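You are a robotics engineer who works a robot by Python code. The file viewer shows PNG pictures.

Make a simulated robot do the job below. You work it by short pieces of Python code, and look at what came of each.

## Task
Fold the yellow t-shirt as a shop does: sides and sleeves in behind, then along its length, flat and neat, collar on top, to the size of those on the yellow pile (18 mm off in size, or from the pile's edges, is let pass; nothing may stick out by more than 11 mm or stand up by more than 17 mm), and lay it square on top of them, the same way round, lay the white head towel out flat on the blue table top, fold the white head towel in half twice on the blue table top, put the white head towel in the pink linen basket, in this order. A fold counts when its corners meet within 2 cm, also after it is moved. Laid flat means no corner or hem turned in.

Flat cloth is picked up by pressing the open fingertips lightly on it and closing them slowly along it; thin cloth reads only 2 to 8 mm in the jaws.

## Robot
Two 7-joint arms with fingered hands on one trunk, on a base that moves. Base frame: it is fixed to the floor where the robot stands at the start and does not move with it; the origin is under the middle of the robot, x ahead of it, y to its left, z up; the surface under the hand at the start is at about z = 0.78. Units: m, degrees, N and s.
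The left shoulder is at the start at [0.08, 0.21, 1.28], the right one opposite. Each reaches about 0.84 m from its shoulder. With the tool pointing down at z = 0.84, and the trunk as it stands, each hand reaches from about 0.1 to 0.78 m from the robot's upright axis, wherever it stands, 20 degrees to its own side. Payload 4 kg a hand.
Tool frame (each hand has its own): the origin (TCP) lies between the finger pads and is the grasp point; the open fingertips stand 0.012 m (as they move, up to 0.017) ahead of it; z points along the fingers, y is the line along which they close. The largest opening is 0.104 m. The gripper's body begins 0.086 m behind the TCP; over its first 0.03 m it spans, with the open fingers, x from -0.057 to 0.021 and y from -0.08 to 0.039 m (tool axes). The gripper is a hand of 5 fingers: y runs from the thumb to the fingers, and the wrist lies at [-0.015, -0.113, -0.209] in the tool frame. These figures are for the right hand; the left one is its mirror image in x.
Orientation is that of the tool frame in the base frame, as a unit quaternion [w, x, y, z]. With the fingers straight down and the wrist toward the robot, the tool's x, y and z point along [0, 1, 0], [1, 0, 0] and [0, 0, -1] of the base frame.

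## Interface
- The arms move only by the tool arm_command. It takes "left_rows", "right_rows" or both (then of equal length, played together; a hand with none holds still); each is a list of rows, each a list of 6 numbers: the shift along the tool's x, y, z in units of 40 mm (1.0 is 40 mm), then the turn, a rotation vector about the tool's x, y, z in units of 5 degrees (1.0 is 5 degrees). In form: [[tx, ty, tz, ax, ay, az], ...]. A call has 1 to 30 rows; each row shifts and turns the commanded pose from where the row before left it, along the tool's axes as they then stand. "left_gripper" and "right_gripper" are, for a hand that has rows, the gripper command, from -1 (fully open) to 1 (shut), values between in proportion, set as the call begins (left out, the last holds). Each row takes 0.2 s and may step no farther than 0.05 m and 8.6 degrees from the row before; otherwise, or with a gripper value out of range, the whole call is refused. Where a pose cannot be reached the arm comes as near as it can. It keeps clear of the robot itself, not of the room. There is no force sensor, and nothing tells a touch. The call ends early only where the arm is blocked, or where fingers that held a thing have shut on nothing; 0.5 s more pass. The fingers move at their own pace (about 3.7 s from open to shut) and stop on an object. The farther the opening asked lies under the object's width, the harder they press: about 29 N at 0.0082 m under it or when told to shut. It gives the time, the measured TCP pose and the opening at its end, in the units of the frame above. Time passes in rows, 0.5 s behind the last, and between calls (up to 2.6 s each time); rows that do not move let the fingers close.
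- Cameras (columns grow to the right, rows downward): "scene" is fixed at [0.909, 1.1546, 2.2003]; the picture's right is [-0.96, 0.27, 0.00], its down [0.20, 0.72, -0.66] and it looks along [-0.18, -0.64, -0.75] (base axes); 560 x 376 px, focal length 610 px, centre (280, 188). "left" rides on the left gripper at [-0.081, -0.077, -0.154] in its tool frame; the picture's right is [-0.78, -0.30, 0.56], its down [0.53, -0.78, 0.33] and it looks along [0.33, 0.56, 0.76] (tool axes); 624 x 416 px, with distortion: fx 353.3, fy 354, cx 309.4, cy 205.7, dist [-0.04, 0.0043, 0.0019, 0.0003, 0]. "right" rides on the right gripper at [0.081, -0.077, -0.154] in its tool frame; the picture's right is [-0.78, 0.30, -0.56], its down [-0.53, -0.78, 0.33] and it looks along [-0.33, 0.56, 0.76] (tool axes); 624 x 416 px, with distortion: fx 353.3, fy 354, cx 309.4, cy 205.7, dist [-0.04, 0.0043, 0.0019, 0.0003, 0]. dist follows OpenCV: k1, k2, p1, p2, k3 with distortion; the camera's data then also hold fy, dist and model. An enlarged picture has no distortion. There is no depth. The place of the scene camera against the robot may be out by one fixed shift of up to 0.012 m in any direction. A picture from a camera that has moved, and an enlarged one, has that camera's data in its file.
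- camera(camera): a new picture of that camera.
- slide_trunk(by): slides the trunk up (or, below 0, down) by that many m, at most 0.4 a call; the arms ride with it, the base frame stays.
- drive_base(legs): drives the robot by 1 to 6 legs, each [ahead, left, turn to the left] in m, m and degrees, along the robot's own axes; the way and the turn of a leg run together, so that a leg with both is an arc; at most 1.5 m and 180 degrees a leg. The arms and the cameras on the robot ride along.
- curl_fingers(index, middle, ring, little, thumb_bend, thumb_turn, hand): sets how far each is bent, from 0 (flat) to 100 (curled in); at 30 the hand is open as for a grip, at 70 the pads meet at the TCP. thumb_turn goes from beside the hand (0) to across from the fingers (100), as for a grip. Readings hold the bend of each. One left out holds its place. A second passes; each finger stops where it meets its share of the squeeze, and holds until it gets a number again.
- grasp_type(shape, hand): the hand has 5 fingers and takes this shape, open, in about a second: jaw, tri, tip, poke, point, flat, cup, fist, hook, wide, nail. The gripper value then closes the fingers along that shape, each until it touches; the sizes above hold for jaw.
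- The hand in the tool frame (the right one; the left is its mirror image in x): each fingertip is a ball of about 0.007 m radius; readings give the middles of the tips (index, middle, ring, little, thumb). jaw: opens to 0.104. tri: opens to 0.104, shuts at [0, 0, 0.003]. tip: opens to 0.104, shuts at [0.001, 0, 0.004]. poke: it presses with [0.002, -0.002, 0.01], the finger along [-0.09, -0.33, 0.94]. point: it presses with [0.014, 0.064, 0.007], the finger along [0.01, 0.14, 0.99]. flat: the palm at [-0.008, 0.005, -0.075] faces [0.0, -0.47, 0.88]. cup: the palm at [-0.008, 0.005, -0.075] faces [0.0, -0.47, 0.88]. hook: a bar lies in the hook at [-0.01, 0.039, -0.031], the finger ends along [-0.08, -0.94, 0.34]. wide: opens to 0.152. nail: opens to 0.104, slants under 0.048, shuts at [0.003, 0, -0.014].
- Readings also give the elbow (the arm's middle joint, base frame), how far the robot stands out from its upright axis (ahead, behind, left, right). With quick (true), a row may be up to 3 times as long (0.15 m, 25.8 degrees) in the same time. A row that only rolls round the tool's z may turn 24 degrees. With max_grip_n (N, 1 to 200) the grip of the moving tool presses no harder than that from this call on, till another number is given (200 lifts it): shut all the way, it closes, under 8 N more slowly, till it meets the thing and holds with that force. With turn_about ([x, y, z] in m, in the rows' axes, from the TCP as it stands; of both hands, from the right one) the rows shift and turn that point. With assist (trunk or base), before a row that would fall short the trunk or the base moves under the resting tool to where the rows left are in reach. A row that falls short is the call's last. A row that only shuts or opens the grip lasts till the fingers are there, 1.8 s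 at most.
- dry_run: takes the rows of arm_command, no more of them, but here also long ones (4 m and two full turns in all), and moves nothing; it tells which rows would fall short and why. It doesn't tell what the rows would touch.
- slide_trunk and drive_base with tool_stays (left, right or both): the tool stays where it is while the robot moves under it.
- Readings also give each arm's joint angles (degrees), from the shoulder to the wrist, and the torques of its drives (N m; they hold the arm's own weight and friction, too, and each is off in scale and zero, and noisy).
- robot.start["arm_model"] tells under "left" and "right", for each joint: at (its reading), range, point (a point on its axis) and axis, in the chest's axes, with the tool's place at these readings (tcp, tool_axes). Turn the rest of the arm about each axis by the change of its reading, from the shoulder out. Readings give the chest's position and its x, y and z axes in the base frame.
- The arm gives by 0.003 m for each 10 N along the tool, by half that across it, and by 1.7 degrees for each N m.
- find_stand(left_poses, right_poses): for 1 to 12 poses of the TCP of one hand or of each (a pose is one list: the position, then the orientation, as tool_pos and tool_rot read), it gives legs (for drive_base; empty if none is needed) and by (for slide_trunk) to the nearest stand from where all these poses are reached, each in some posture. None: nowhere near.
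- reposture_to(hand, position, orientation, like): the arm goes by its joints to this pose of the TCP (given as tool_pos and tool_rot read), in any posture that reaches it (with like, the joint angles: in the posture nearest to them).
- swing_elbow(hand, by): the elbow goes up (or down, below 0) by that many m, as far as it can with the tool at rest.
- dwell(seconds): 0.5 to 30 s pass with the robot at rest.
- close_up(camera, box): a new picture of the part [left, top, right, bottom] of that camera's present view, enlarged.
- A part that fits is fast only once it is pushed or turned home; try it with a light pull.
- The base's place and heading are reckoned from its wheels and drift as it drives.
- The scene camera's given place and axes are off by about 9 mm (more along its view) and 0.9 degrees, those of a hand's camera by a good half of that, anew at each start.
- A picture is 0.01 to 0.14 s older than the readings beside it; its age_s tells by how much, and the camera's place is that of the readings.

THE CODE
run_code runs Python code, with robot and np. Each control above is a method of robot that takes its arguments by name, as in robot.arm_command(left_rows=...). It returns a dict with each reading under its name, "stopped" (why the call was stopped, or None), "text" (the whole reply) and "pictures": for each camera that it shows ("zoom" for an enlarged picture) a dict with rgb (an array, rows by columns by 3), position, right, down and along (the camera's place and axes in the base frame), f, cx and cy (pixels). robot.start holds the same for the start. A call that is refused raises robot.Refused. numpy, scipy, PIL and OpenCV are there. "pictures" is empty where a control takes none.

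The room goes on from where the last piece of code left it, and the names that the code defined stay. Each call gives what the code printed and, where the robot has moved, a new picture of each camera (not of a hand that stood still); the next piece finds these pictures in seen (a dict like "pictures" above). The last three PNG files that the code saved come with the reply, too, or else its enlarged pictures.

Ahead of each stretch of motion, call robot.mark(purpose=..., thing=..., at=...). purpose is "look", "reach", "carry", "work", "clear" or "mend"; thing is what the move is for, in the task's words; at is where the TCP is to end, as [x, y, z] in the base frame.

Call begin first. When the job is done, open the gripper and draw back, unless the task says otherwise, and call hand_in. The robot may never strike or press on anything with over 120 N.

Request:
begin()

```text
The code runs in /workdir/runs/start0.
time: 0.0
left_tool_pos: [0.4432, 0.1741, 1.0314]
left_tool_rot: [-0.001, 0.706, 0.708, 0.001]
left_finger_gap: 0.1037
left_shape: jaw
left_bend: [30.0, 30.0, 30.0, 30.0, 30.0, 97.0]
left_fingertips: [[-0.0053, 0.0578, 0.0024], [0.0112, 0.0596, 0.0046], [0.0275, 0.0598, -0.0001], [0.0431, 0.0566, -0.0191], [-0.0001, -0.0589, 0.0017]]
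left_joint angles: [-58.2, 36.9, 64.5, 123.0, -25.4, -98.3, -25.9]
left_joint torques: [-0.2, 7.44, -2.4, 3.83, 0.33, 0.74, -0.01]
left_elbow: [0.156, 0.053, 1.0349]
right_tool_pos: [0.4609, -0.2322, 1.0812]
right_tool_rot: [-0.001, 0.708, 0.706, -0.001]
right_finger_gap: 0.1037
right_shape: jaw
right_bend: [30.0, 30.0, 30.0, 30.0, 30.0, 97.0]
right_fingertips: [[0.0051, 0.0582, 0.0028], [-0.011, 0.0587, 0.0044], [-0.0275, 0.0583, 0.0], [-0.0432, 0.0571, -0.0185], [-0.0003, -0.0592, 0.0014]]
right_joint angles: [58.7, 57.0, -64.0, 119.5, 42.7, -97.6, 36.2]
right_joint torques: [-1.14, 8.48, 4.04, 2.52, -0.31, 0.64, 0.0]
right_elbow: [0.193, -0.43, 1.109]
trunk travel left (down, up): [-0.655, 0.185]
robot x, y, heading: [-0.0024, 0.0015, 0.2]
stands out: [0.54, 0.27, 0.3, 0.51]
chest position: [0.0027, -0.0012, 1.28]
chest axes: [[1.0, 0.0, -0.0021], [0.0, 1.0, 0.0009], [0.0021, -0.0009, 1.0]]
at 0 s; pictures: scene, right, left
```

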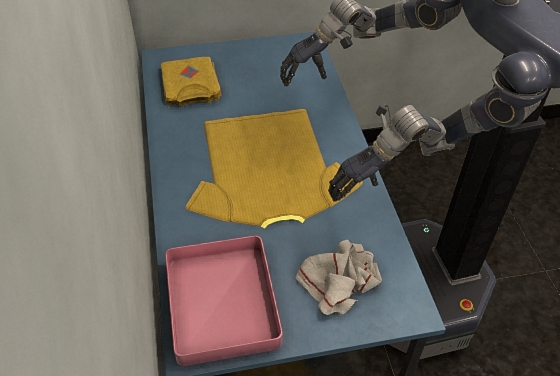

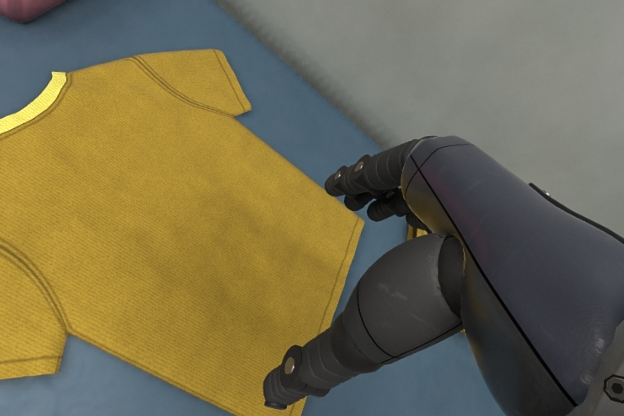

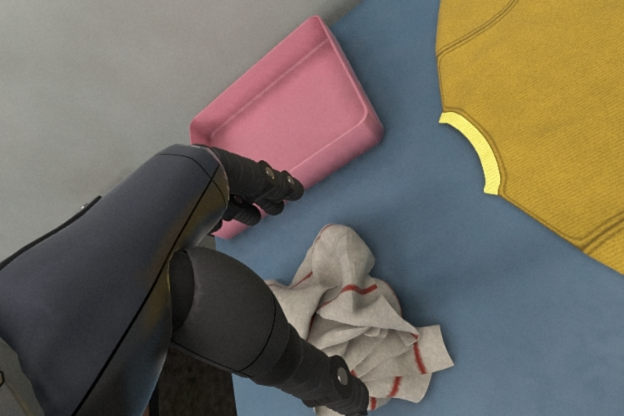

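```python
import json
s=robot.start
print(s.keys())
for k,v in s.items():
    if k not in('pictures','text'): print(k,v)
for c,p in s['pictures'].items():
    print(c,{k:(v if k!='rgb' else v.shape) for k,v in p.items()})
print([m for m in dir(robot) if not m.startswith('_')])
a=robot.close_up(camera='scene',box=[140,40,250,120])
b=robot.close_up(camera='scene',box=[170,95,380,240])
c=robot.close_up(camera='scene',box=[270,225,410,325])
print(a['pictures']['zoom']['rgb'].shape, {k:v for k,v in a['pictures']['zoom'].items() if k!='rgb'})
```

```text
dict_keys(['stopped', 'text', 'time', 'left_tool_pos', 'left_tool_rot', 'left_finger_gap', 'left_shape', 'left_bend', 'left_fingertips', 'left_joint angles', 'left_joint torques', 'left_elbow', 'right_tool_pos', 'right_tool_rot', 'right_finger_gap', 'right_shape', 'right_bend', 'right_fingertips', 'right_joint angles', 'right_joint torques', 'right_elbow', 'trunk travel left (down, up)', 'robot x, y, heading', 'stands out', 'chest position', 'chest axes', 'pictures', 'arm_model'])
stopped None
time 0.0
left_tool_pos [0.4432, 0.1741, 1.0314]
left_tool_rot [-0.001, 0.706, 0.708, 0.001]
left_finger_gap 0.1037
left_shape jaw
left_bend [30.0, 30.0, 30.0, 30.0, 30.0, 97.0]
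left_fingertips [[-0.0053, 0.0578, 0.0024], [0.0112, 0.0596, 0.0046], [0.0275, 0.0598, -0.0001], [0.0431, 0.0566, -0.0191], [-0.0001, -0.0589, 0.0017]]
left_joint angles [-58.2, 36.9, 64.5, 123.0, -25.4, -98.3, -25.9]
left_joint torques [-0.2, 7.44, -2.4, 3.83, 0.33, 0.74, -0.01]
left_elbow [0.156, 0.053, 1.0349]
right_tool_pos [0.4609, -0.2322, 1.0812]
right_tool_rot [-0.001, 0.708, 0.706, -0.001]
right_finger_gap 0.1037
right_shape jaw
right_bend [30.0, 30.0, 30.0, 30.0, 30.0, 97.0]
right_fingertips [[0.0051, 0.0582, 0.0028], [-0.011, 0.0587, 0.0044], [-0.0275, 0.0583, 0.0], [-0.0432, 0.0571, -0.0185], [-0.0003, -0.0592, 0.0014]]
right_joint angles [58.7, 57.0, -64.0, 119.5, 42.7, -97.6, 36.2]
right_joint torques [-1.14, 8.48, 4.04, 2.52, -0.31, 0.64, 0.0]
right_elbow [0.193, -0.43, 1.109]
trunk travel left (down, up) [-0.655, 0.185]
robot x, y, heading [-0.0024, 0.0015, 0.2]
stands out [0.54, 0.27, 0.3, 0.51]
chest position [0.0027, -0.0012, 1.28]
chest axes [[1.0, 0.0, -0.0021], [0.0, 1.0, 0.0009], [0.0021, -0.0009, 1.0]]
arm_model {'left': {'at': [-58.15, 36.9, 64.5, 123.03, -25.45, -98.28, -25.86], 'range': [[-107.0, 107.0], [-66.0, 124.0], [-147.0, 147.0], [2.0, 147.0], [-164.0, 164.0], [-115.0, 115.0], [-172.0, 172.0]], 'point': [[0.0771, 0.2112, 0.0701], [0.0773, 0.2112, 0.0001], [0.1059, 0.1652, -0.0718], [0.1539, 0.0543, -0.2447], [0.1978, 0.1024, -0.1714], [0.3245, 0.1907, -0.0381], [0.3668, 0.1908, -0.0938]], 'axis': [[-0.0021, 0.0009, 1.0], [-0.8494, -0.5277, -0.0013], [-0.3185, 0.5107, 0.7986], [0.0141, -0.8398, 0.5427], [-0.621, -0.4328, -0.6535], [0.3495, -0.8992, 0.2634], [-0.6048, -0.0018, 0.7963]], 'slides': [False, False, False, False, False, False, False], 'tcp': [0.4388, 0.176, -0.2469], 'tool_axes': [[-0.0023, 1.0, 0.0005], [1.0, 0.0023, 0.0038],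 [0.0038, 0.0005, -1.0]]}, 'right': {'at': [58.68, 57.01, -64.04, 119.54, 42.67, -97.63, 36.16], 'range': [[-107.0, 107.0], [-66.0, 124.0], [-147.0, 147.0], [2.0, 147.0], [-164.0, 164.0], [-115.0, 115.0], [-172.0, 172.0]], 'point': [[0.0771, -0.2088, 0.0705], [0.0773, -0.2088, 0.0005], [0.1166, -0.2734, -0.0484], [0.1906, -0.4292, -0.1698], [0.2279, -0.3634, -0.1075], [0.3421, -0.2444, 0.0126], [0.3844, -0.2446, -0.0432]], 'axis': [[0.0021, -0.0009, -1.0], [-0.8543, -0.5198, -0.0013], [0.4371, -0.717, -0.5429], [-0.121, -0.6451, 0.7545], [0.5598, 0.5833, 0.5885], [0.4666, -0.8089, 0.3578], [0.6043, -0.0039, -0.7967]], 'slides': [False, False, False, False, False, False, False], 'tcp': [0.4563, -0.2302, -0.1963], 'tool_axes': [[0.0043, 1.0, -0.0016], [1.0, -0.0043, 0.0032], [0.0032, -0.0016, -1.0]]}}
scene {'position': array([0.909 , 1.1546, 2.2003]), 'right': array([-0.9626,  0.2709,  0.    ]), 'down': array([ 0.2026,  0.7201, -0.6637]), 'along': array([-0.1798, -0.6388, -0.748 ]), 'f': 609.7, 'cx': 280.0, 'cy': 188.0, 'age_s': 0.034, 'rgb': (376, 560, 3)}
right {'position': array([ 0.3847, -0.1505,  1.2347]), 'right': array([ 0.2935, -0.7779,  0.5556]), 'down': array([-0.7795, -0.5312, -0.332 ]), 'along': array([ 0.5534, -0.3356, -0.7623]), 'f': 353.3, 'cx': 309.4, 'cy': 205.7, 'fy': 354.0, 'dist': array([-0.04  ,  0.0043,  0.0019,  0.0003,  0.    ]), 'model': 'radial', 'age_s': 0.033, 'rgb': (416, 624, 3)}
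left {'position': array([0.3665, 0.0927, 1.1852]), 'right': array([-0.2946, -0.775 , -0.5591]), 'down': array([-0.7783,  0.5341, -0.3301]), 'along': array([ 0.5545,  0.3379, -0.7606]), 'f': 353.3, 'cx': 309.4, 'cy': 205.7, 'fy': 354.0, 'dist': array([-0.04  ,  0.0043,  0.0019,  0.0003,  0.    ]), 'model': 'radial', 'age_s': 0.038, 'rgb': (416, 624, 3)}
['Refused', 'start']
(376, 560, 3) {'position': array([0.909 , 1.1546, 2.2003]), 'right': array([-0.9626,  0.2709,  0.    ]), 'down': array([ 0.2026,  0.7201, -0.6637]), 'along': array([-0.1798, -0.6388, -0.748 ]), 'f': 2865.6, 'cx': 679.5, 'cy': 695.6, 'age_s': 0.034}
at 0 s; pictures: 002_zoom.png, 003_zoom.png, 004_zoom.png
```

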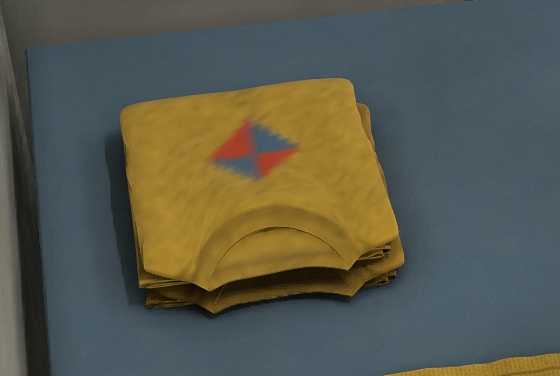

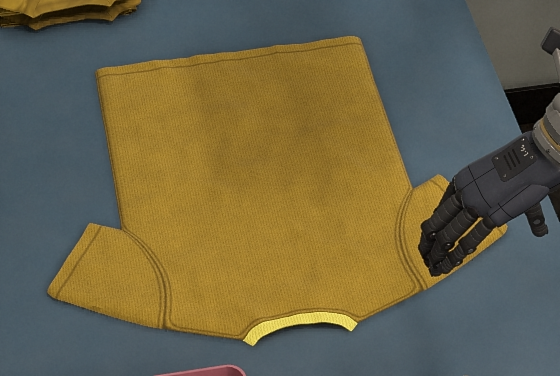

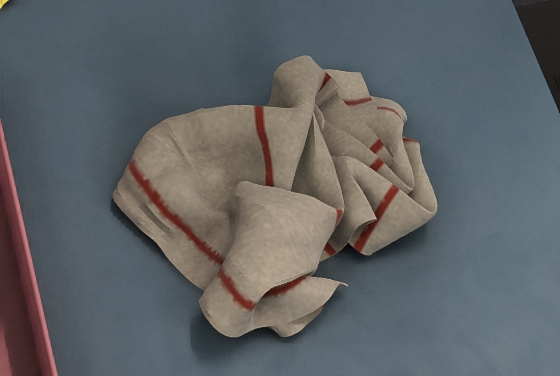

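```python
import cv2, os
from PIL import Image
from scipy.spatial.transform import Rotation as Rot, Slerp
def proj(p,P):
    P=np.asarray(P,float); d=P-p['position']
    x=d@p['right']; y=d@p['down']; z=d@p['along']
    x=x/z; y=y/z
    if 'dist' in p and p['dist'] is not None:
        k1,k2,p1,p2,k3=p['dist']; r2=x*x+y*y; k=1+k1*r2+k2*r2*r2+k3*r2**3
        x,y=x*k+2*p1*x*y+p2*(r2+2*x*x), y*k+p1*(r2+2*y*y)+2*p2*x*y
    u=p['f']*x+p['cx']; v=p.get('fy',p['f'])*y+p['cy']
    u=np.where(z>0.01,u,-1e4)
    return np.stack([u,v],-1)
def ray(p,uv):
    x=(uv[0]-p['cx'])/p['f']; y=(uv[1]-p['cy'])/p.get('fy',p['f'])
    if 'dist' in p and p['dist'] is not None:
        x,y=cv2.undistortPoints(np.array([[[x,y]]],float),np.eye(3),np.array(p['dist'],float)).ravel()
    d=p['right']*x+p['down']*y+p['along']
    return d/np.linalg.norm(d)
def onz(p,uv,z=0.78):
    d=ray(p,uv); t=(z-p['position'][2])/d[2]
    return p['position']+t*d
def tri(obs):
    A=np.zeros((3,3)); b=np.zeros(3)
    for p,uv in obs:
        d=ray(p,uv); M=np.eye(3)-np.outer(d,d); A+=M; b+=M@p['position']
    X=np.linalg.solve(A,b)
    return X,[float(np.linalg.norm(np.cross(X-p['position'],ray(p,uv)))) for p,uv in obs]
def ortho(p,x0,x1,y0,y1,z=0.78,res=0.001,grid=0.05):
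    # picture: up = +x, left=+y
    xs=np.arange(x1,x0,-res); ys=np.arange(y1,y0,-res)
    X,Y=np.meshgrid(xs,ys,indexing='ij')
    uv=proj(p,np.stack([X,Y,np.full_like(X,z)],-1)).astype(np.float32)
    im=cv2.remap(np.ascontiguousarray(p['rgb']),uv[...,0],uv[...,1],cv2.INTER_CUBIC)
    im=im.copy()
    if grid:
        ov=im.copy()
        for x in np.arange(np.ceil(x0/grid)*grid,x1,grid):
            r=int(round((x1-x)/res)); cv2.line(ov,(0,r),(im.shape[1],r),(255,255,255),1)
        for y in np.arange(np.ceil(y0/grid)*grid,y1,grid):
            c=int(round((y1-y)/res)); cv2.line(ov,(c,0),(c,im.shape[0]),(255,255,255),1)
        im=cv2.addWeighted(im,0.75,ov,0.25,0)
        for x in np.arange(np.ceil(x0/grid)*grid,x1,grid):
            r=int(round((x1-x)/res)); cv2.putText(im,'%.2f'%x,(0,r-2),0,0.38,(255,255,255),1)
        for y in np.arange(np.ceil(y0/grid)*grid,y1,grid):
            c=int(round((y1-y)/res)); cv2.putText(im,'%.2f'%y,(c-14,12),0,0.38,(255,255,255),1)
    return im
def save(im,n): Image.fromarray(im).save(n)
S0=robot.start['pictures']
z=robot.close_up(camera='scene',box=[120,20,460,376])['pictures']['zoom']
save(ortho(z,0.15,1.05,-0.85,0.75,res=0.0014,grid=0.1),'o1.png')
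save(ortho(S0['right'],0.25,1.0,-0.6,0.35,res=0.001),'o2.png')
save(ortho(S0['left'],0.2,1.0,-0.1,0.75,res=0.001),'o3.png')
```

```text
at 0 s; pictures: o1.png, o2.png, o3.png
```

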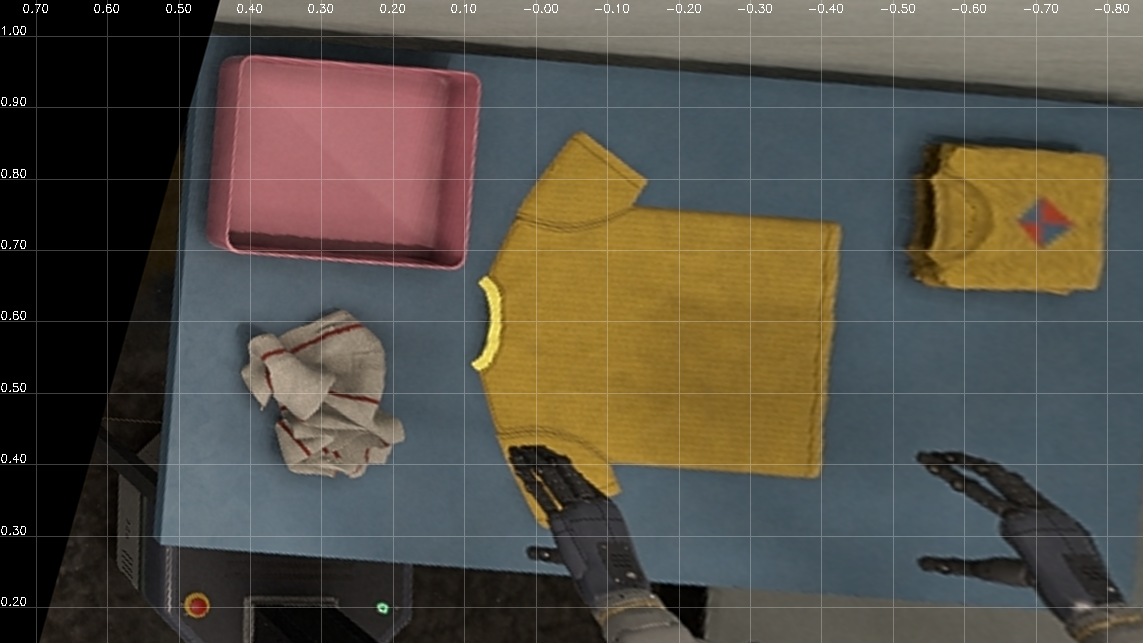

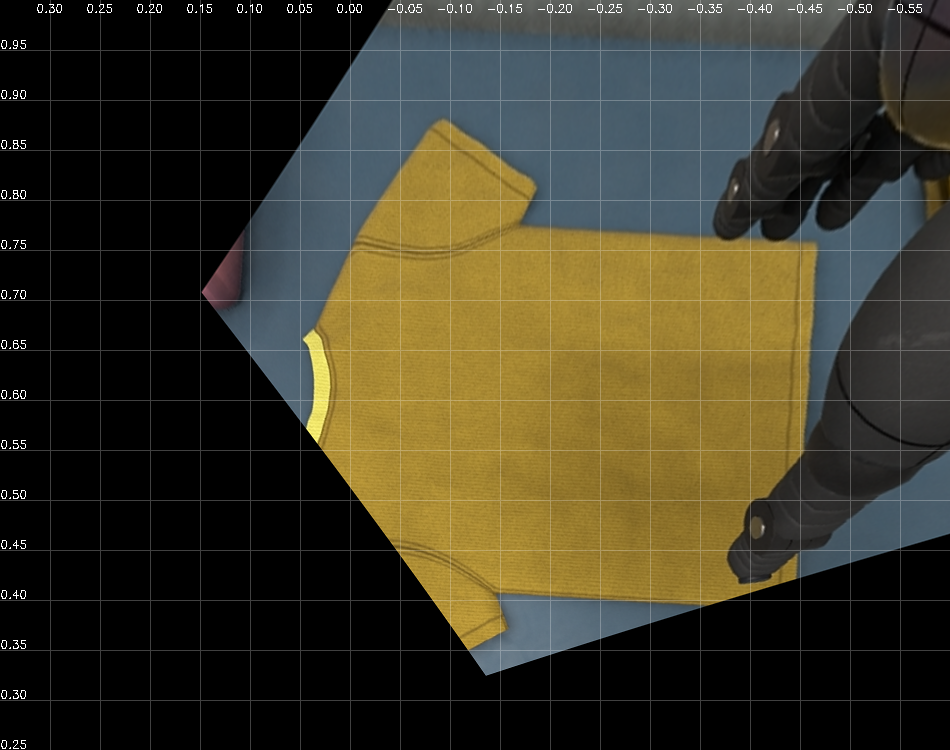

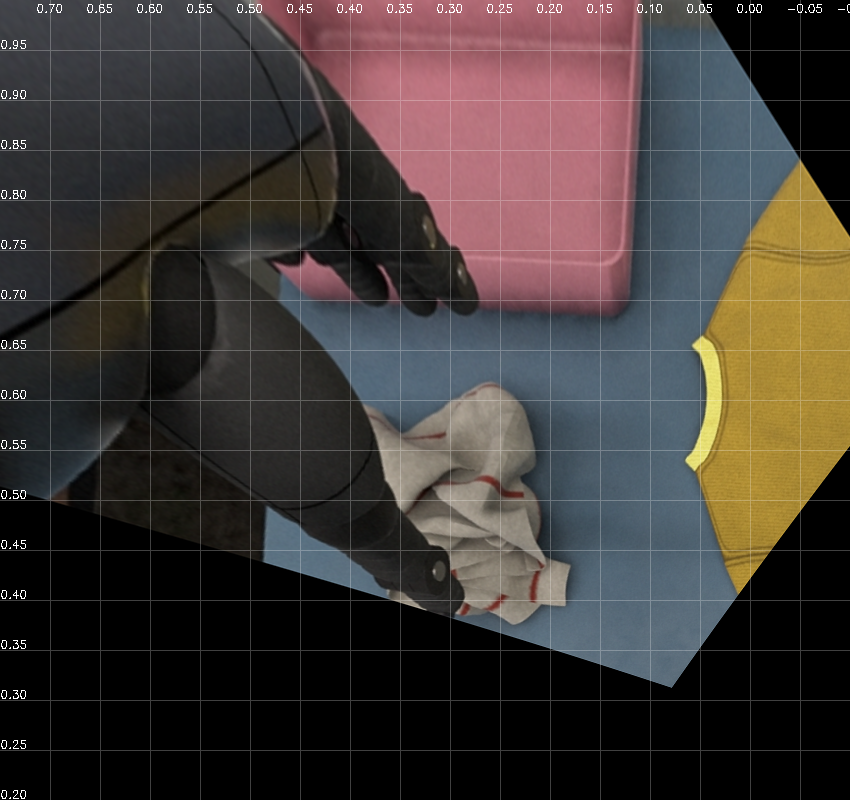

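```python
import time
a=robot.close_up(camera='left',box=[410,80,590,200])
b=robot.close_up(camera='right',box=[120,30,300,150])
c=robot.close_up(camera='scene',box=[235,185,335,250])
print(robot.start['text'])
```

```text
time: 0.0
left_tool_pos: [0.4432, 0.1741, 1.0314]
left_tool_rot: [-0.001, 0.706, 0.708, 0.001]
left_finger_gap: 0.1037
left_shape: jaw
left_bend: [30.0, 30.0, 30.0, 30.0, 30.0, 97.0]
left_fingertips: [[-0.0053, 0.0578, 0.0024], [0.0112, 0.0596, 0.0046], [0.0275, 0.0598, -0.0001], [0.0431, 0.0566, -0.0191], [-0.0001, -0.0589, 0.0017]]
left_joint angles: [-58.2, 36.9, 64.5, 123.0, -25.4, -98.3, -25.9]
left_joint torques: [-0.2, 7.44, -2.4, 3.83, 0.33, 0.74, -0.01]
left_elbow: [0.156, 0.053, 1.0349]
right_tool_pos: [0.4609, -0.2322, 1.0812]
right_tool_rot: [-0.001, 0.708, 0.706, -0.001]
right_finger_gap: 0.1037
right_shape: jaw
right_bend: [30.0, 30.0, 30.0, 30.0, 30.0, 97.0]
right_fingertips: [[0.0051, 0.0582, 0.0028], [-0.011, 0.0587, 0.0044], [-0.0275, 0.0583, 0.0], [-0.0432, 0.0571, -0.0185], [-0.0003, -0.0592, 0.0014]]
right_joint angles: [58.7, 57.0, -64.0, 119.5, 42.7, -97.6, 36.2]
right_joint torques: [-1.14, 8.48, 4.04, 2.52, -0.31, 0.64, 0.0]
right_elbow: [0.193, -0.43, 1.109]
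trunk travel left (down, up): [-0.655, 0.185]
robot x, y, heading: [-0.0024, 0.0015, 0.2]
stands out: [0.54, 0.27, 0.3, 0.51]
chest position: [0.0027, -0.0012, 1.28]
chest axes: [[1.0, 0.0, -0.0021], [0.0, 1.0, 0.0009], [0.0021, -0.0009, 1.0]]
at 0 s; pictures: 006_zoom.png, 007_zoom.png, 008_zoom.png
```

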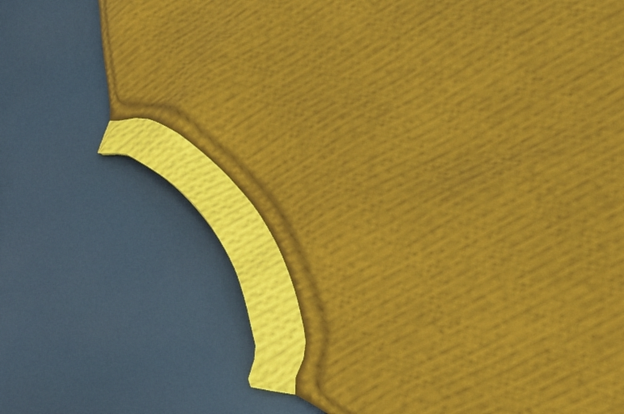

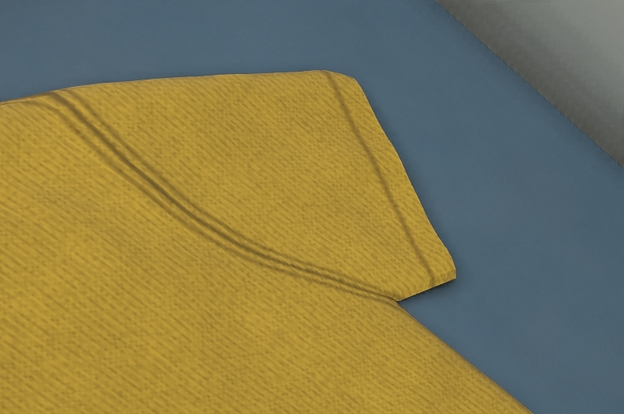

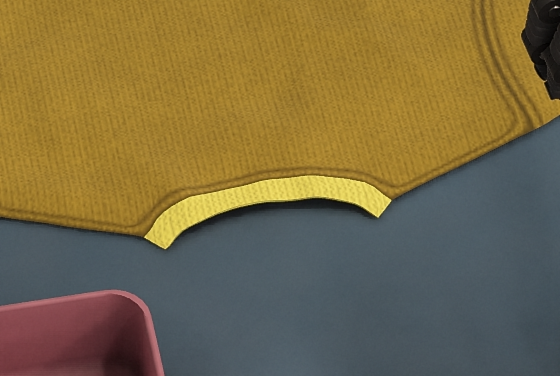

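```python
def R_of(q): return Rot.from_quat([q[1],q[2],q[3],q[0]])
def q_of(R):
    q=R.as_quat(); return [q[3],q[0],q[1],q[2]]
def tips(r,h):
    return np.array(r[h+'_tool_pos'])+R_of(r[h+'_tool_rot']).apply(np.array(r[h+'_fingertips']))
def zoom(cam,box):
    return robot.close_up(camera=cam,box=[int(v) for v in box])['pictures']['zoom']
def mark(p,pts,col=(0,255,0),r=4):
    im=p['rgb'].copy()
    for i,u in enumerate(proj(p,np.array(pts))):
        cv2.circle(im,(int(round(u[0])),int(round(u[1]))),r,col,1); cv2.putText(im,str(i),(int(u[0])+5,int(u[1])-5),0,0.4,col,1)
    return im
def bright(im,g=0.6): return (255*(im/255.)**g).astype(np.uint8)
r0=robot.start
zA=zoom('scene',[265,35,355,95]); zB=zoom('scene',[305,150,395,210])
save(bright(np.vstack([mark(zA,tips(r0,'right')),mark(zB,tips(r0,'left'))])),'a.png')
zR=zoom('right',[230,130,450,416]); zL=zoom('left',[190,130,410,416])
print(zR['rgb'].shape)
save(bright(np.vstack([mark(zR,tips(r0,'right')),mark(zL,tips(r0,'left'))])),'b.png')
```

```text
(414, 624, 3)
at 0 s; pictures: a.png, b.png
```

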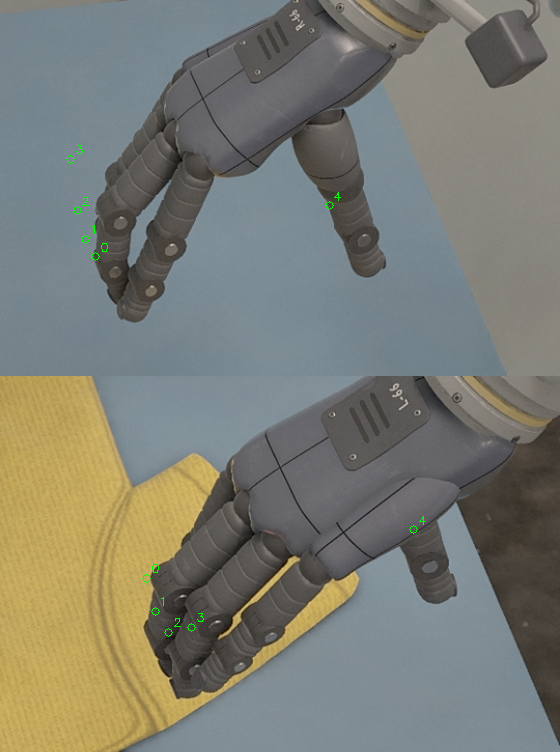

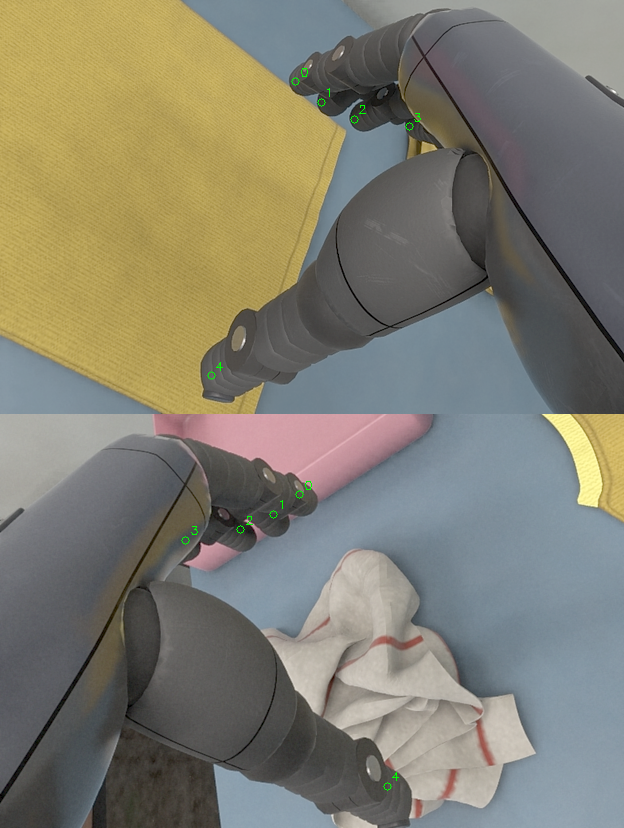

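```python
def crop(cam,uv,half=100):
    W,H=(560,376) if cam=='scene' else (624,416)
    w,h=W/6,H/6
    l=int(np.clip(uv[0]-w/2,0,W-w-1)); t=int(np.clip(uv[1]-h/2,0,H-h-1))
    z=zoom(cam,[l,t,l+w,t+h])
    d=ray(cur[cam],uv); c=proj(z,z['position']+d)
    x0=int(np.clip(c[0]-half,0,z['rgb'].shape[1]-2*half)); y0=int(np.clip(c[1]-half,0,z['rgb'].shape[0]-2*half))
    q=dict(z); q['rgb']=z['rgb'][y0:y0+2*half,x0:x0+2*half].copy(); q['cx']=z['cx']-x0; q['cy']=z['cy']-y0
    return q
def montage(crops,names,ncol=5):
    ims=[]
    for q,n in zip(crops,names):
        im=bright(q['rgb'],0.8).copy(); s=im.shape[0]
        for k in range(0,s,20):
            L=8 if k%100==0 else 4
            cv2.line(im,(k,0),(k,L),(255,255,255),1); cv2.line(im,(0,k),(L,k),(255,255,255),1)
        cv2.putText(im,n,(12,s-6),0,0.45,(255,255,255),1); ims.append(im)
    while len(ims)%ncol: ims.append(np.zeros_like(ims[0]))
    return np.vstack([np.hstack(ims[i:i+ncol]) for i in range(0,len(ims),ncol)])
cur=dict(S0)
L1=[('scene','colF',(262,226)),('scene','colN',(303,221)),('scene','slvFt',(186,209)),('scene','slvFb',(202,181)),('scene','pitF',(215,183)),
('scene','hemF',(205,123)),('scene','hemN',(305,109)),('scene','pitN',(325,168)),('scene','slvNb',(338,163)),('scene','colFi',(261,222)),
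('right','colF',(52,72)),('right','slvFt',(218,49)),('right','slvFb',(250,110)),('right','pitF',(233,117)),('right','hemF',(363,222)),
('right','pitN',(68,333)),('right','slvNb',(57,373)),('left','colF',(439,123)),('left','colN',(484,191)),('scene','slvNt',(362,183))]
C1=[crop(c,uv) for c,n,uv in L1]
save(montage(C1,[c[0]+':'+n for c,n,uv in L1]),'m.png')
```

```text
at 0 s; pictures: m.png
```

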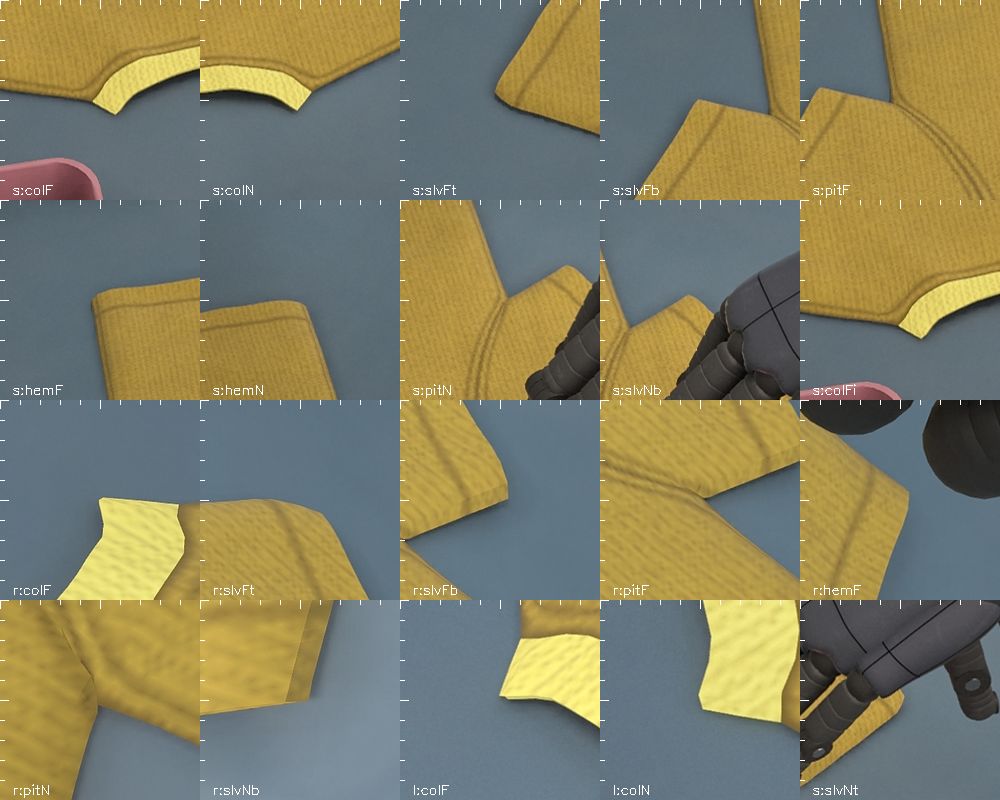

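```python
from scipy.optimize import least_squares
CAL={'scene':np.zeros(6),'left':np.zeros(6),'right':np.zeros(6)}
def fix(p,cam,c=None):
    c=CAL[cam] if c is None else c
    M=np.stack([p['right'],p['down'],p['along']],1)
    U,_,Vt=np.linalg.svd(M); M=U@Vt
    M2=M@Rot.from_rotvec(c[3:]).as_matrix()
    q=dict(p); q['position']=p['position']+M@c[:3]; q['right'],q['down'],q['along']=M2.T
    return q
OBS=[] # cam,pic,uv,name,sigma(px)
def ob(cam,p,uv,name,sig=2.5): OBS.append((cam,{k:v for k,v in p.items() if k!='rgb'},np.array(uv,float),name,sig))
for i,n,uv in [(0,'colF',(115,114)),(0,'colFi',(93,101)),(1,'colN',(97,111)),(1,'colNi',(112,91)),(2,'slvFt',(95,93)),(3,'slvFb',(98,100)),(4,'pitF',(91,101)),(5,'hemF',(93,96)),(6,'hemN',(104,103)),(7,'pitN',(108,98)),(8,'slvNb',(92,95)),
 (10,'colF',(100,98)),(10,'colFi',(178,105)),(11,'slvFt',(122,112)),(12,'slvFb',(108,98)),(13,'pitF',(106,98)),(14,'hemF',(109,94)),(15,'pitN',(99,105)),(16,'slvNb',(109,100)),(17,'colF',(100,96)),(17,'colFi',(121,39)),(18,'colN',(102,109)),(18,'colNi',(181,122)),(19,'slvNt',(104,97))]:
    ob(L1[i][0],C1[i],uv,n,(2 if L1[i][0]=='scene' else 4)*(1 if n.startswith(('col','pit')) else 2))
KNOWN={}
tr,tl=tips(r0,'right'),tips(r0,'left')
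for k in range(5): KNOWN['r%d'%k]=tr[k]; KNOWN['l%d'%k]=tl[k]
ob('scene',zA,(133,308),'r0',3); ob('scene',zA,(367,263),'r4',3); ob('scene',zB,(437,214),'l4',3); ob('scene',zB,(214,303),'l3',5)
for k,uv in [(0,(304,81)),(1,(333,103)),(2,(364,117)),(4,(222,376))]: ob('right',zR,uv,'r%d'%k,4)
for k,uv in [(0,(303,85)),(1,(276,109)),(2,(242,124)),(4,(390,383))]: ob('left',zL,uv,'l%d'%k,4)
PLANE={} # name -> (height over table, sigma)
for o in OBS:
    if o[3] not in KNOWN: PLANE[o[3]]=(0.005,0.002)
ZT=0.78; ZTsig=0.01; ZT0=0.78
def bundle(verbose=True):
    global ZT,PTS
    names=sorted({o[3] for o in OBS if o[3] not in KNOWN})
    cams=['scene','left','right']
    x0=np.concatenate([CAL[c] for c in cams]+[[ZT]]+[onz(fix(next(o for o in OBS if o[3]==n)[1],next(o for o in OBS if o[3]==n)[0]),next(o for o in OBS if o[3]==n)[2],0.785) for n in names])
    def res(x):
        r=[]; P={n:x[19+3*i:22+3*i] for i,n in enumerate(names)}; P.update(KNOWN)
        for cam,p,uv,n,s in OBS:
            j=cams.index(cam); r+=list((proj(fix(p,cam,x[6*j:6*j+6]),P[n])-uv)/s)
        for j,c in enumerate(cams):
            k=1 if j==0 else 0.55
            r+=list(x[6*j:6*j+3]/(k*np.array([0.008,0.008,0.012] if j==0 else [0.006,0.006,0.008])))+list(x[6*j+3:6*j+6]/(k*np.radians(0.7)))
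        r.append((x[18]-ZT0)/ZTsig)
        for n in names:
            if n in PLANE: r.append((P[n][2]-x[18]-PLANE[n][0])/PLANE[n][1])
        return np.array(r)
    s=least_squares(res,x0,x_scale=0.01); x=s.x
    for j,c in enumerate(cams): CAL[c]=x[6*j:6*j+6]
    ZT=x[18]; PTS={n:x[19+3*i:22+3*i] for i,n in enumerate(names)}
    cov=np.linalg.inv(s.jac.T@s.jac); sd=np.sqrt(np.diag(cov))
    if verbose:
        for c in cams: print(c,(CAL[c][:3]*1000).round(1),np.degrees(CAL[c][3:]).round(2))
        print('ZT',ZT,sd[18],'cost',s.cost,len(OBS))
        for i,n in enumerate(names): print(n,PTS[n].round(4),(sd[19+3*i:22+3*i]*1000).round(1))
        print([(o[0][0],o[3],s.fun[2*i:2*i+2].round(1).tolist()) for i,o in enumerate(OBS) if np.abs(s.fun[2*i:2*i+2]).max()>1.5])
np.set_printoptions(suppress=True,linewidth=160)
bundle()
```

```text
scene [ 1.1 -5.4 -8. ] [ 0.54 -0.43 -1.06]
left [-1.6 -2.5 -0.7] [ 0.31  0.24 -0.02]
right [-2.2 -0.1 -2.3] [ 0.14 -0.52  0.07]
ZT 0.776926926365113 0.0023992306084644178 cost 10.015288942219145 36
colF [0.658  0.0545 0.7814] [1.6 1.6 2.4]
colFi [0.6671 0.0438 0.7817] [1.6 1.7 2.4]
colN [0.5423 0.062  0.7813] [1.3 1.6 2.6]
colNi [0.5318 0.0524 0.782 ] [1.3 1.6 2.6]
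hemF [ 0.7519 -0.4558  0.7819] [2.7 3.8 3. ]
hemN [ 0.3877 -0.4347  0.7819] [3.1 4.9 3.1]
pitF [ 0.7719 -0.1623  0.782 ] [2.  2.1 2.6]
pitN [ 0.4033 -0.1396  0.7819] [1.2 1.6 2.7]
slvFb [ 0.8068 -0.1798  0.7822] [2.6 2.7 2.9]
slvFt [ 0.8751 -0.0844  0.7817] [2.8 2.7 2.9]
slvNb [ 0.3678 -0.1528  0.783 ] [1.6 1.9 2.9]
slvNt [ 0.3112 -0.0482  0.7819] [2.8 3.7 3.1]
[('s', 'slvNb', [-1.7, 0.8])]
at 0 s; pictures: none, as the robot has not moved
```

```python
def Z(cam,box): return fix(zoom(cam,box),cam)
zp=Z('scene',[145,48,238,111]); 
save(cv2.resize(bright(zp['rgb'],0.7),None,fx=2,fy=2,interpolation=cv2.INTER_CUBIC),'p1.png')
save(ortho(zp,0.58,0.92,-0.88,-0.50,z=0.82,res=0.0005),'p2.png')
zs=Z('scene',[120,20,460,376])
save(ortho(zs,0.15,1.05,-0.95,0.6,z=0.781,res=0.0013,grid=0.1),'o1.png')
```

```text
at 0 s; pictures: p1.png, p2.png, o1.png
```

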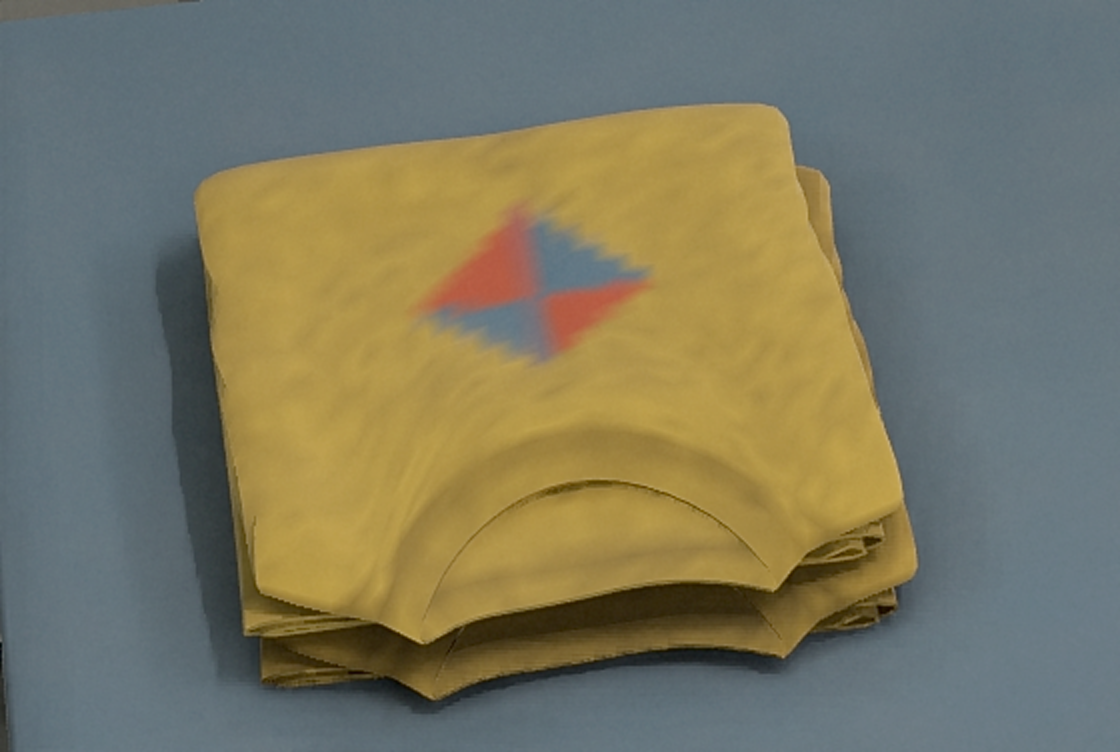

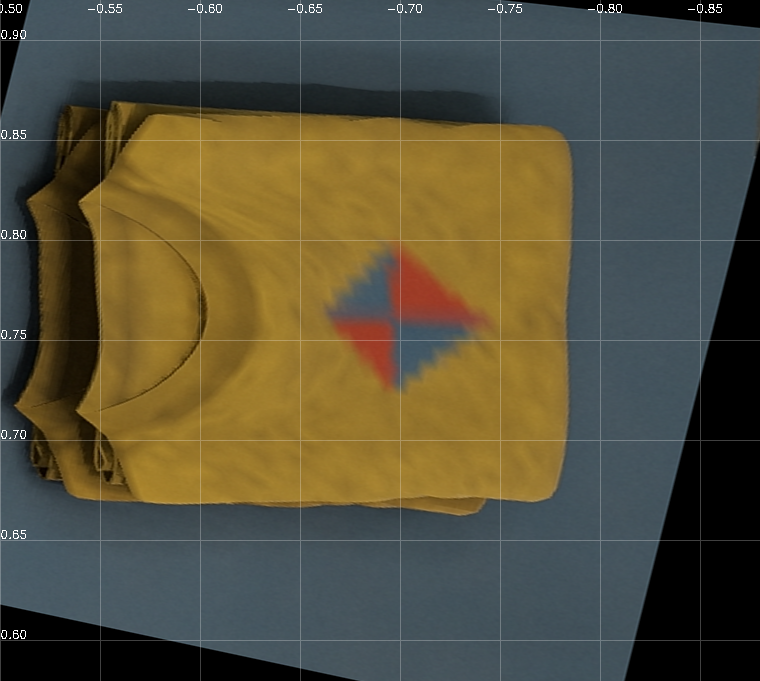

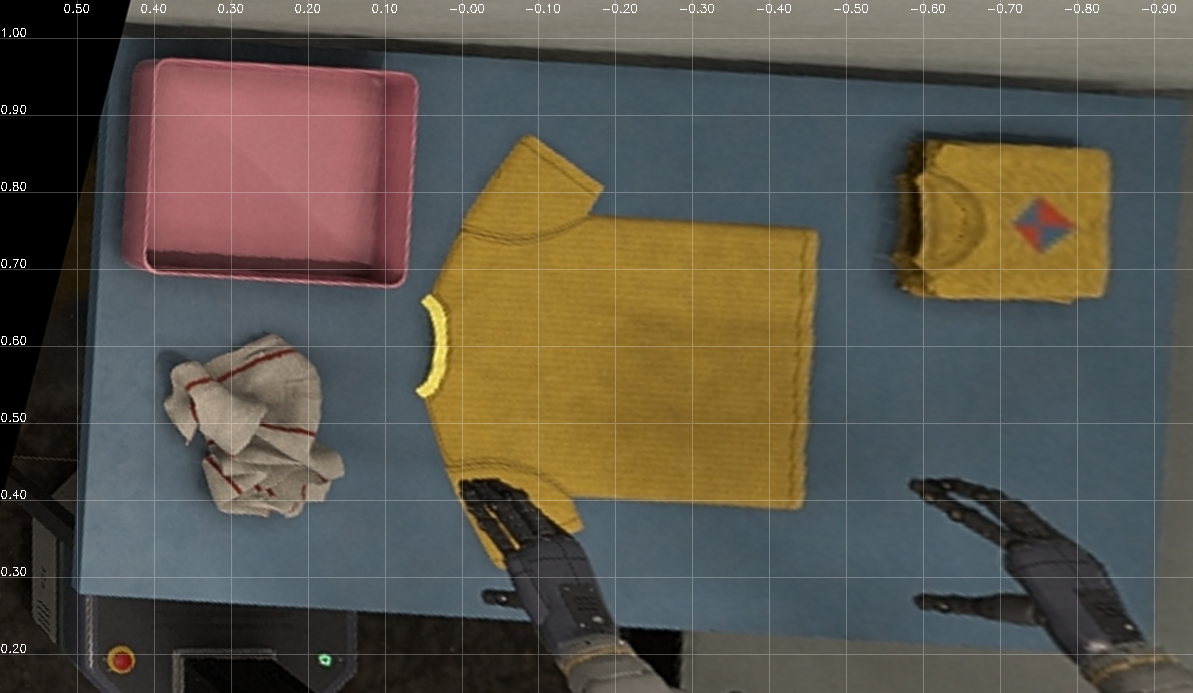

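```python
a=zoom('scene',[330,0,560,190]); b=zoom('scene',[340,170,560,376])
save(np.vstack([bright(a['rgb'],0.5),bright(b['rgb'],0.5)]),'a.png')
AM=robot.start['arm_model']
def fk(h,q,full=False):
    m=AM[h]; R=np.eye(3); t=np.zeros(3); ax=[];pt=[]
    for i in range(7):
        a=np.array(m['axis'][i]); a=a/np.linalg.norm(a); p=np.array(m['point'][i])
        ax.append(R@a); pt.append(R@p+t)
        Ri=Rot.from_rotvec(a*np.radians(q[i]-m['at'][i])).as_matrix()
        t=R@(p-Ri@p)+t; R=R@Ri
    P=R@np.array(m['tcp'])+t; T=R@np.array(m['tool_axes']).T
    return (P,T,np.array(ax),np.array(pt)) if full else (P,T)
def ik(h,P,R,base=(0,0,0),zc=1.28,q0=None,iters=150,mid=0.3):
    B=Rot.from_euler('z',base[2],degrees=True)
    Pc=B.inv().apply(np.array(P)-np.array([base[0],base[1],zc])); Rc=(B.inv()*R).as_matrix()
    rg=np.array(AM[h]['range']); q=np.array(AM[h]['at'] if q0 is None else q0,float)
    for it in range(iters):
        p,T,ax,pt=fk(h,q,True)
        e=np.concatenate([Pc-p,0.2*Rot.from_matrix(Rc@T.T).as_rotvec()])
        J=np.vstack([np.cross(ax,p-pt).T,0.2*ax.T])
        c=(q-rg.mean(1))/(0.5*(rg[:,1]-rg[:,0]))
        W=np.diag(np.clip(1-c**8,0.02,1))
        Jp=W@J.T@np.linalg.inv(J@W@J.T+1e-4*np.eye(6))
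        dq=Jp@e+(np.eye(7)-Jp@J)@(-mid*c**7)*(it<iters-15)
        n=np.abs(dq).max()
        if n>0.2: dq*=0.2/n
        q=np.clip(q+np.degrees(dq),rg[:,0]+1,rg[:,1]-1)
    p,T,ax,pt=fk(h,q,True)
    return q,np.linalg.norm(Pc-p),np.degrees(Rot.from_matrix(Rc@T.T).magnitude()),B.apply(pt[3])+np.array([base[0],base[1],zc])
RD=Rot.from_matrix(np.array([[0,1,0],[1,0,0],[0,0,-1.]]).T)
def ori(yaw=0,tilt=0,roll=0):
    # yaw: direction of thumb->fingers about base z; tilt>0: tool z leans toward the fingers side (thumb low); roll about tool y
    return Rot.from_euler('z',yaw,degrees=True)*RD*Rot.from_euler('x',-tilt,degrees=True)*Rot.from_euler('y',roll,degrees=True)
print(ori(0,30).apply([0,0,1]),ori(0,0,20).apply([0,0,1]))
for zc in (1.28,1.2,1.12):
  for nm,h,P,R in [('slvF','left',(0.84,-0.12,0.79),ori(-3,0)),('slvF-20','left',(0.84,-0.12,0.79),ori(-3,-20)),('hemF','right',(0.74,-0.43,0.79),ori(-3,0)),('hemF-20','right',(0.74,-0.43,0.79),ori(-3,-20)),
     ('slvFe','left',(0.53,-0.1,0.80),ori(-3,35)),('slvN','left',(0.34,-0.09,0.79),ori(-3,20)),('hemN','right',(0.40,-0.42,0.79),ori(-3,20)),('slvNe','left',(0.65,-0.1,0.80),ori(-3,-35)),('hemNe','right',(0.55,-0.42,0.80),ori(-3,-35))]:
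    q,e,ea,el=ik(h,P,R,(0.02,-0.27,-3.4),zc); print(zc,nm,q.round(0),round(e,3),round(ea,1),el.round(2))
```

```text
[ 0.5        0.        -0.8660254] [ 0.          0.34202014 -0.93969262]
1.28 slvF [  8.  75.  34.   3. -62. -17.  27.] 0.258 30.1 [ 0.4  -0.05  1.19]
1.28 slvF-20 [ 12.  83.  38.   3. -58. -34.  22.] 0.342 44.2 [ 0.4  -0.03  1.23]
1.28 hemF [-10.  64. -55.   3.  48. -24.  12.] 0.065 7.8 [ 0.35 -0.47  1.14]
1.28 hemF-20 [-17.  74. -50.   3.  60. -40.  -4.] 0.208 27.7 [ 0.37 -0.43  1.18]
1.28 slvFe [ -81.   35.  133.   82.   69.  -39. -116.] 0.0 0.0 [ 0.11 -0.25  1.04]
1.28 slvN [-106.   56.  146.  114.   65.  -53. -109.] 0.224 26.7 [ 0.01 -0.3   1.13]
1.28 hemN [  65.   44. -146.   98.  -39.  -65.  109.] 0.011 1.4 [ 0.16 -0.69  1.08]
1.28 slvNe [  4.  68.  51.   3. -53. -61.   2.] 0.063 10.4 [ 0.38 -0.08  1.16]
1.28 hemNe [ 12.  56. -73.  40.  55. -72.  27.] 0.0 0.0 [ 0.32 -0.57  1.11]
1.2 slvF [  6.  78.  40.   3. -53. -26.  14.] 0.182 22.5 [ 0.4  -0.06  1.12]
1.2 slvF-20 [ 11.  88.  41.   3. -53. -42.  16.] 0.292 40.1 [ 0.41 -0.04  1.17]
1.2 hemF [  3.  63. -60.  24.  37. -42.  26.] 0.0 0.0 [ 0.34 -0.53  1.06]
1.2 hemF-20 [-14.  78. -52.   3.  56. -49.   0.] 0.139 20.2 [ 0.37 -0.45  1.13]
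1.2 slvFe [ -81.   44.  131.   99.   51.  -44. -100.] 0.0 0.0 [ 0.12 -0.28  0.99]
1.2 slvN [-106.   62.  146.  129.   56.  -57.  -98.] 0.187 24.2 [ 0.01 -0.32  1.08]
1.2 hemN [  64.   51. -143.  114.  -31.  -72.  100.] 0.0 0.0 [ 0.17 -0.71  1.02]
1.2 slvNe [ -4.  70.  56.  13. -53. -76.  -6.] 0.0 0.0 [ 0.38 -0.12  1.09]
1.2 hemNe [ 19.  67. -86.  53.  69. -78.  35.] 0.0 0.0 [ 0.33 -0.61  1.08]
1.12 slvF [  4.  83.  42.   3. -48. -36.   7.] 0.119 15.8 [ 0.41 -0.07  1.07]
1.12 slvF-20 [ 11.  93.  42.   3. -50. -49.  13.] 0.255 37.3 [ 0.41 -0.04  1.12]
1.12 hemF [  8.  67. -60.  37.  37. -55.  28.] 0.0 0.0 [ 0.35 -0.56  1.  ]
1.12 hemF-20 [-11.  84. -53.   3.  54. -59.   3.] 0.089 14.2 [ 0.38 -0.46  1.08]
1.12 slvFe [-79.  51. 125. 113.  34. -50. -87.] 0.0 0.0 [ 0.13 -0.3   0.94]
1.12 slvN [-101.   67.  146.  141.   42.  -63.  -90.] 0.113 15.8 [ 0.03 -0.33  1.02]
1.12 hemN [  65.   54. -134.  128.  -21.  -79.   88.] 0.0 0.0 [ 0.17 -0.72  0.96]
1.12 slvNe [-12.  78.  76.  27. -72. -84. -14.] 0.0 0.0 [ 0.39 -0.16  1.05]
1.12 hemNe [ 21.  80. -92.  60.  81. -82.  39.] 0.0 0.0 [ 0.34 -0.63  1.07]
at 0 s; pictures: a.png
```

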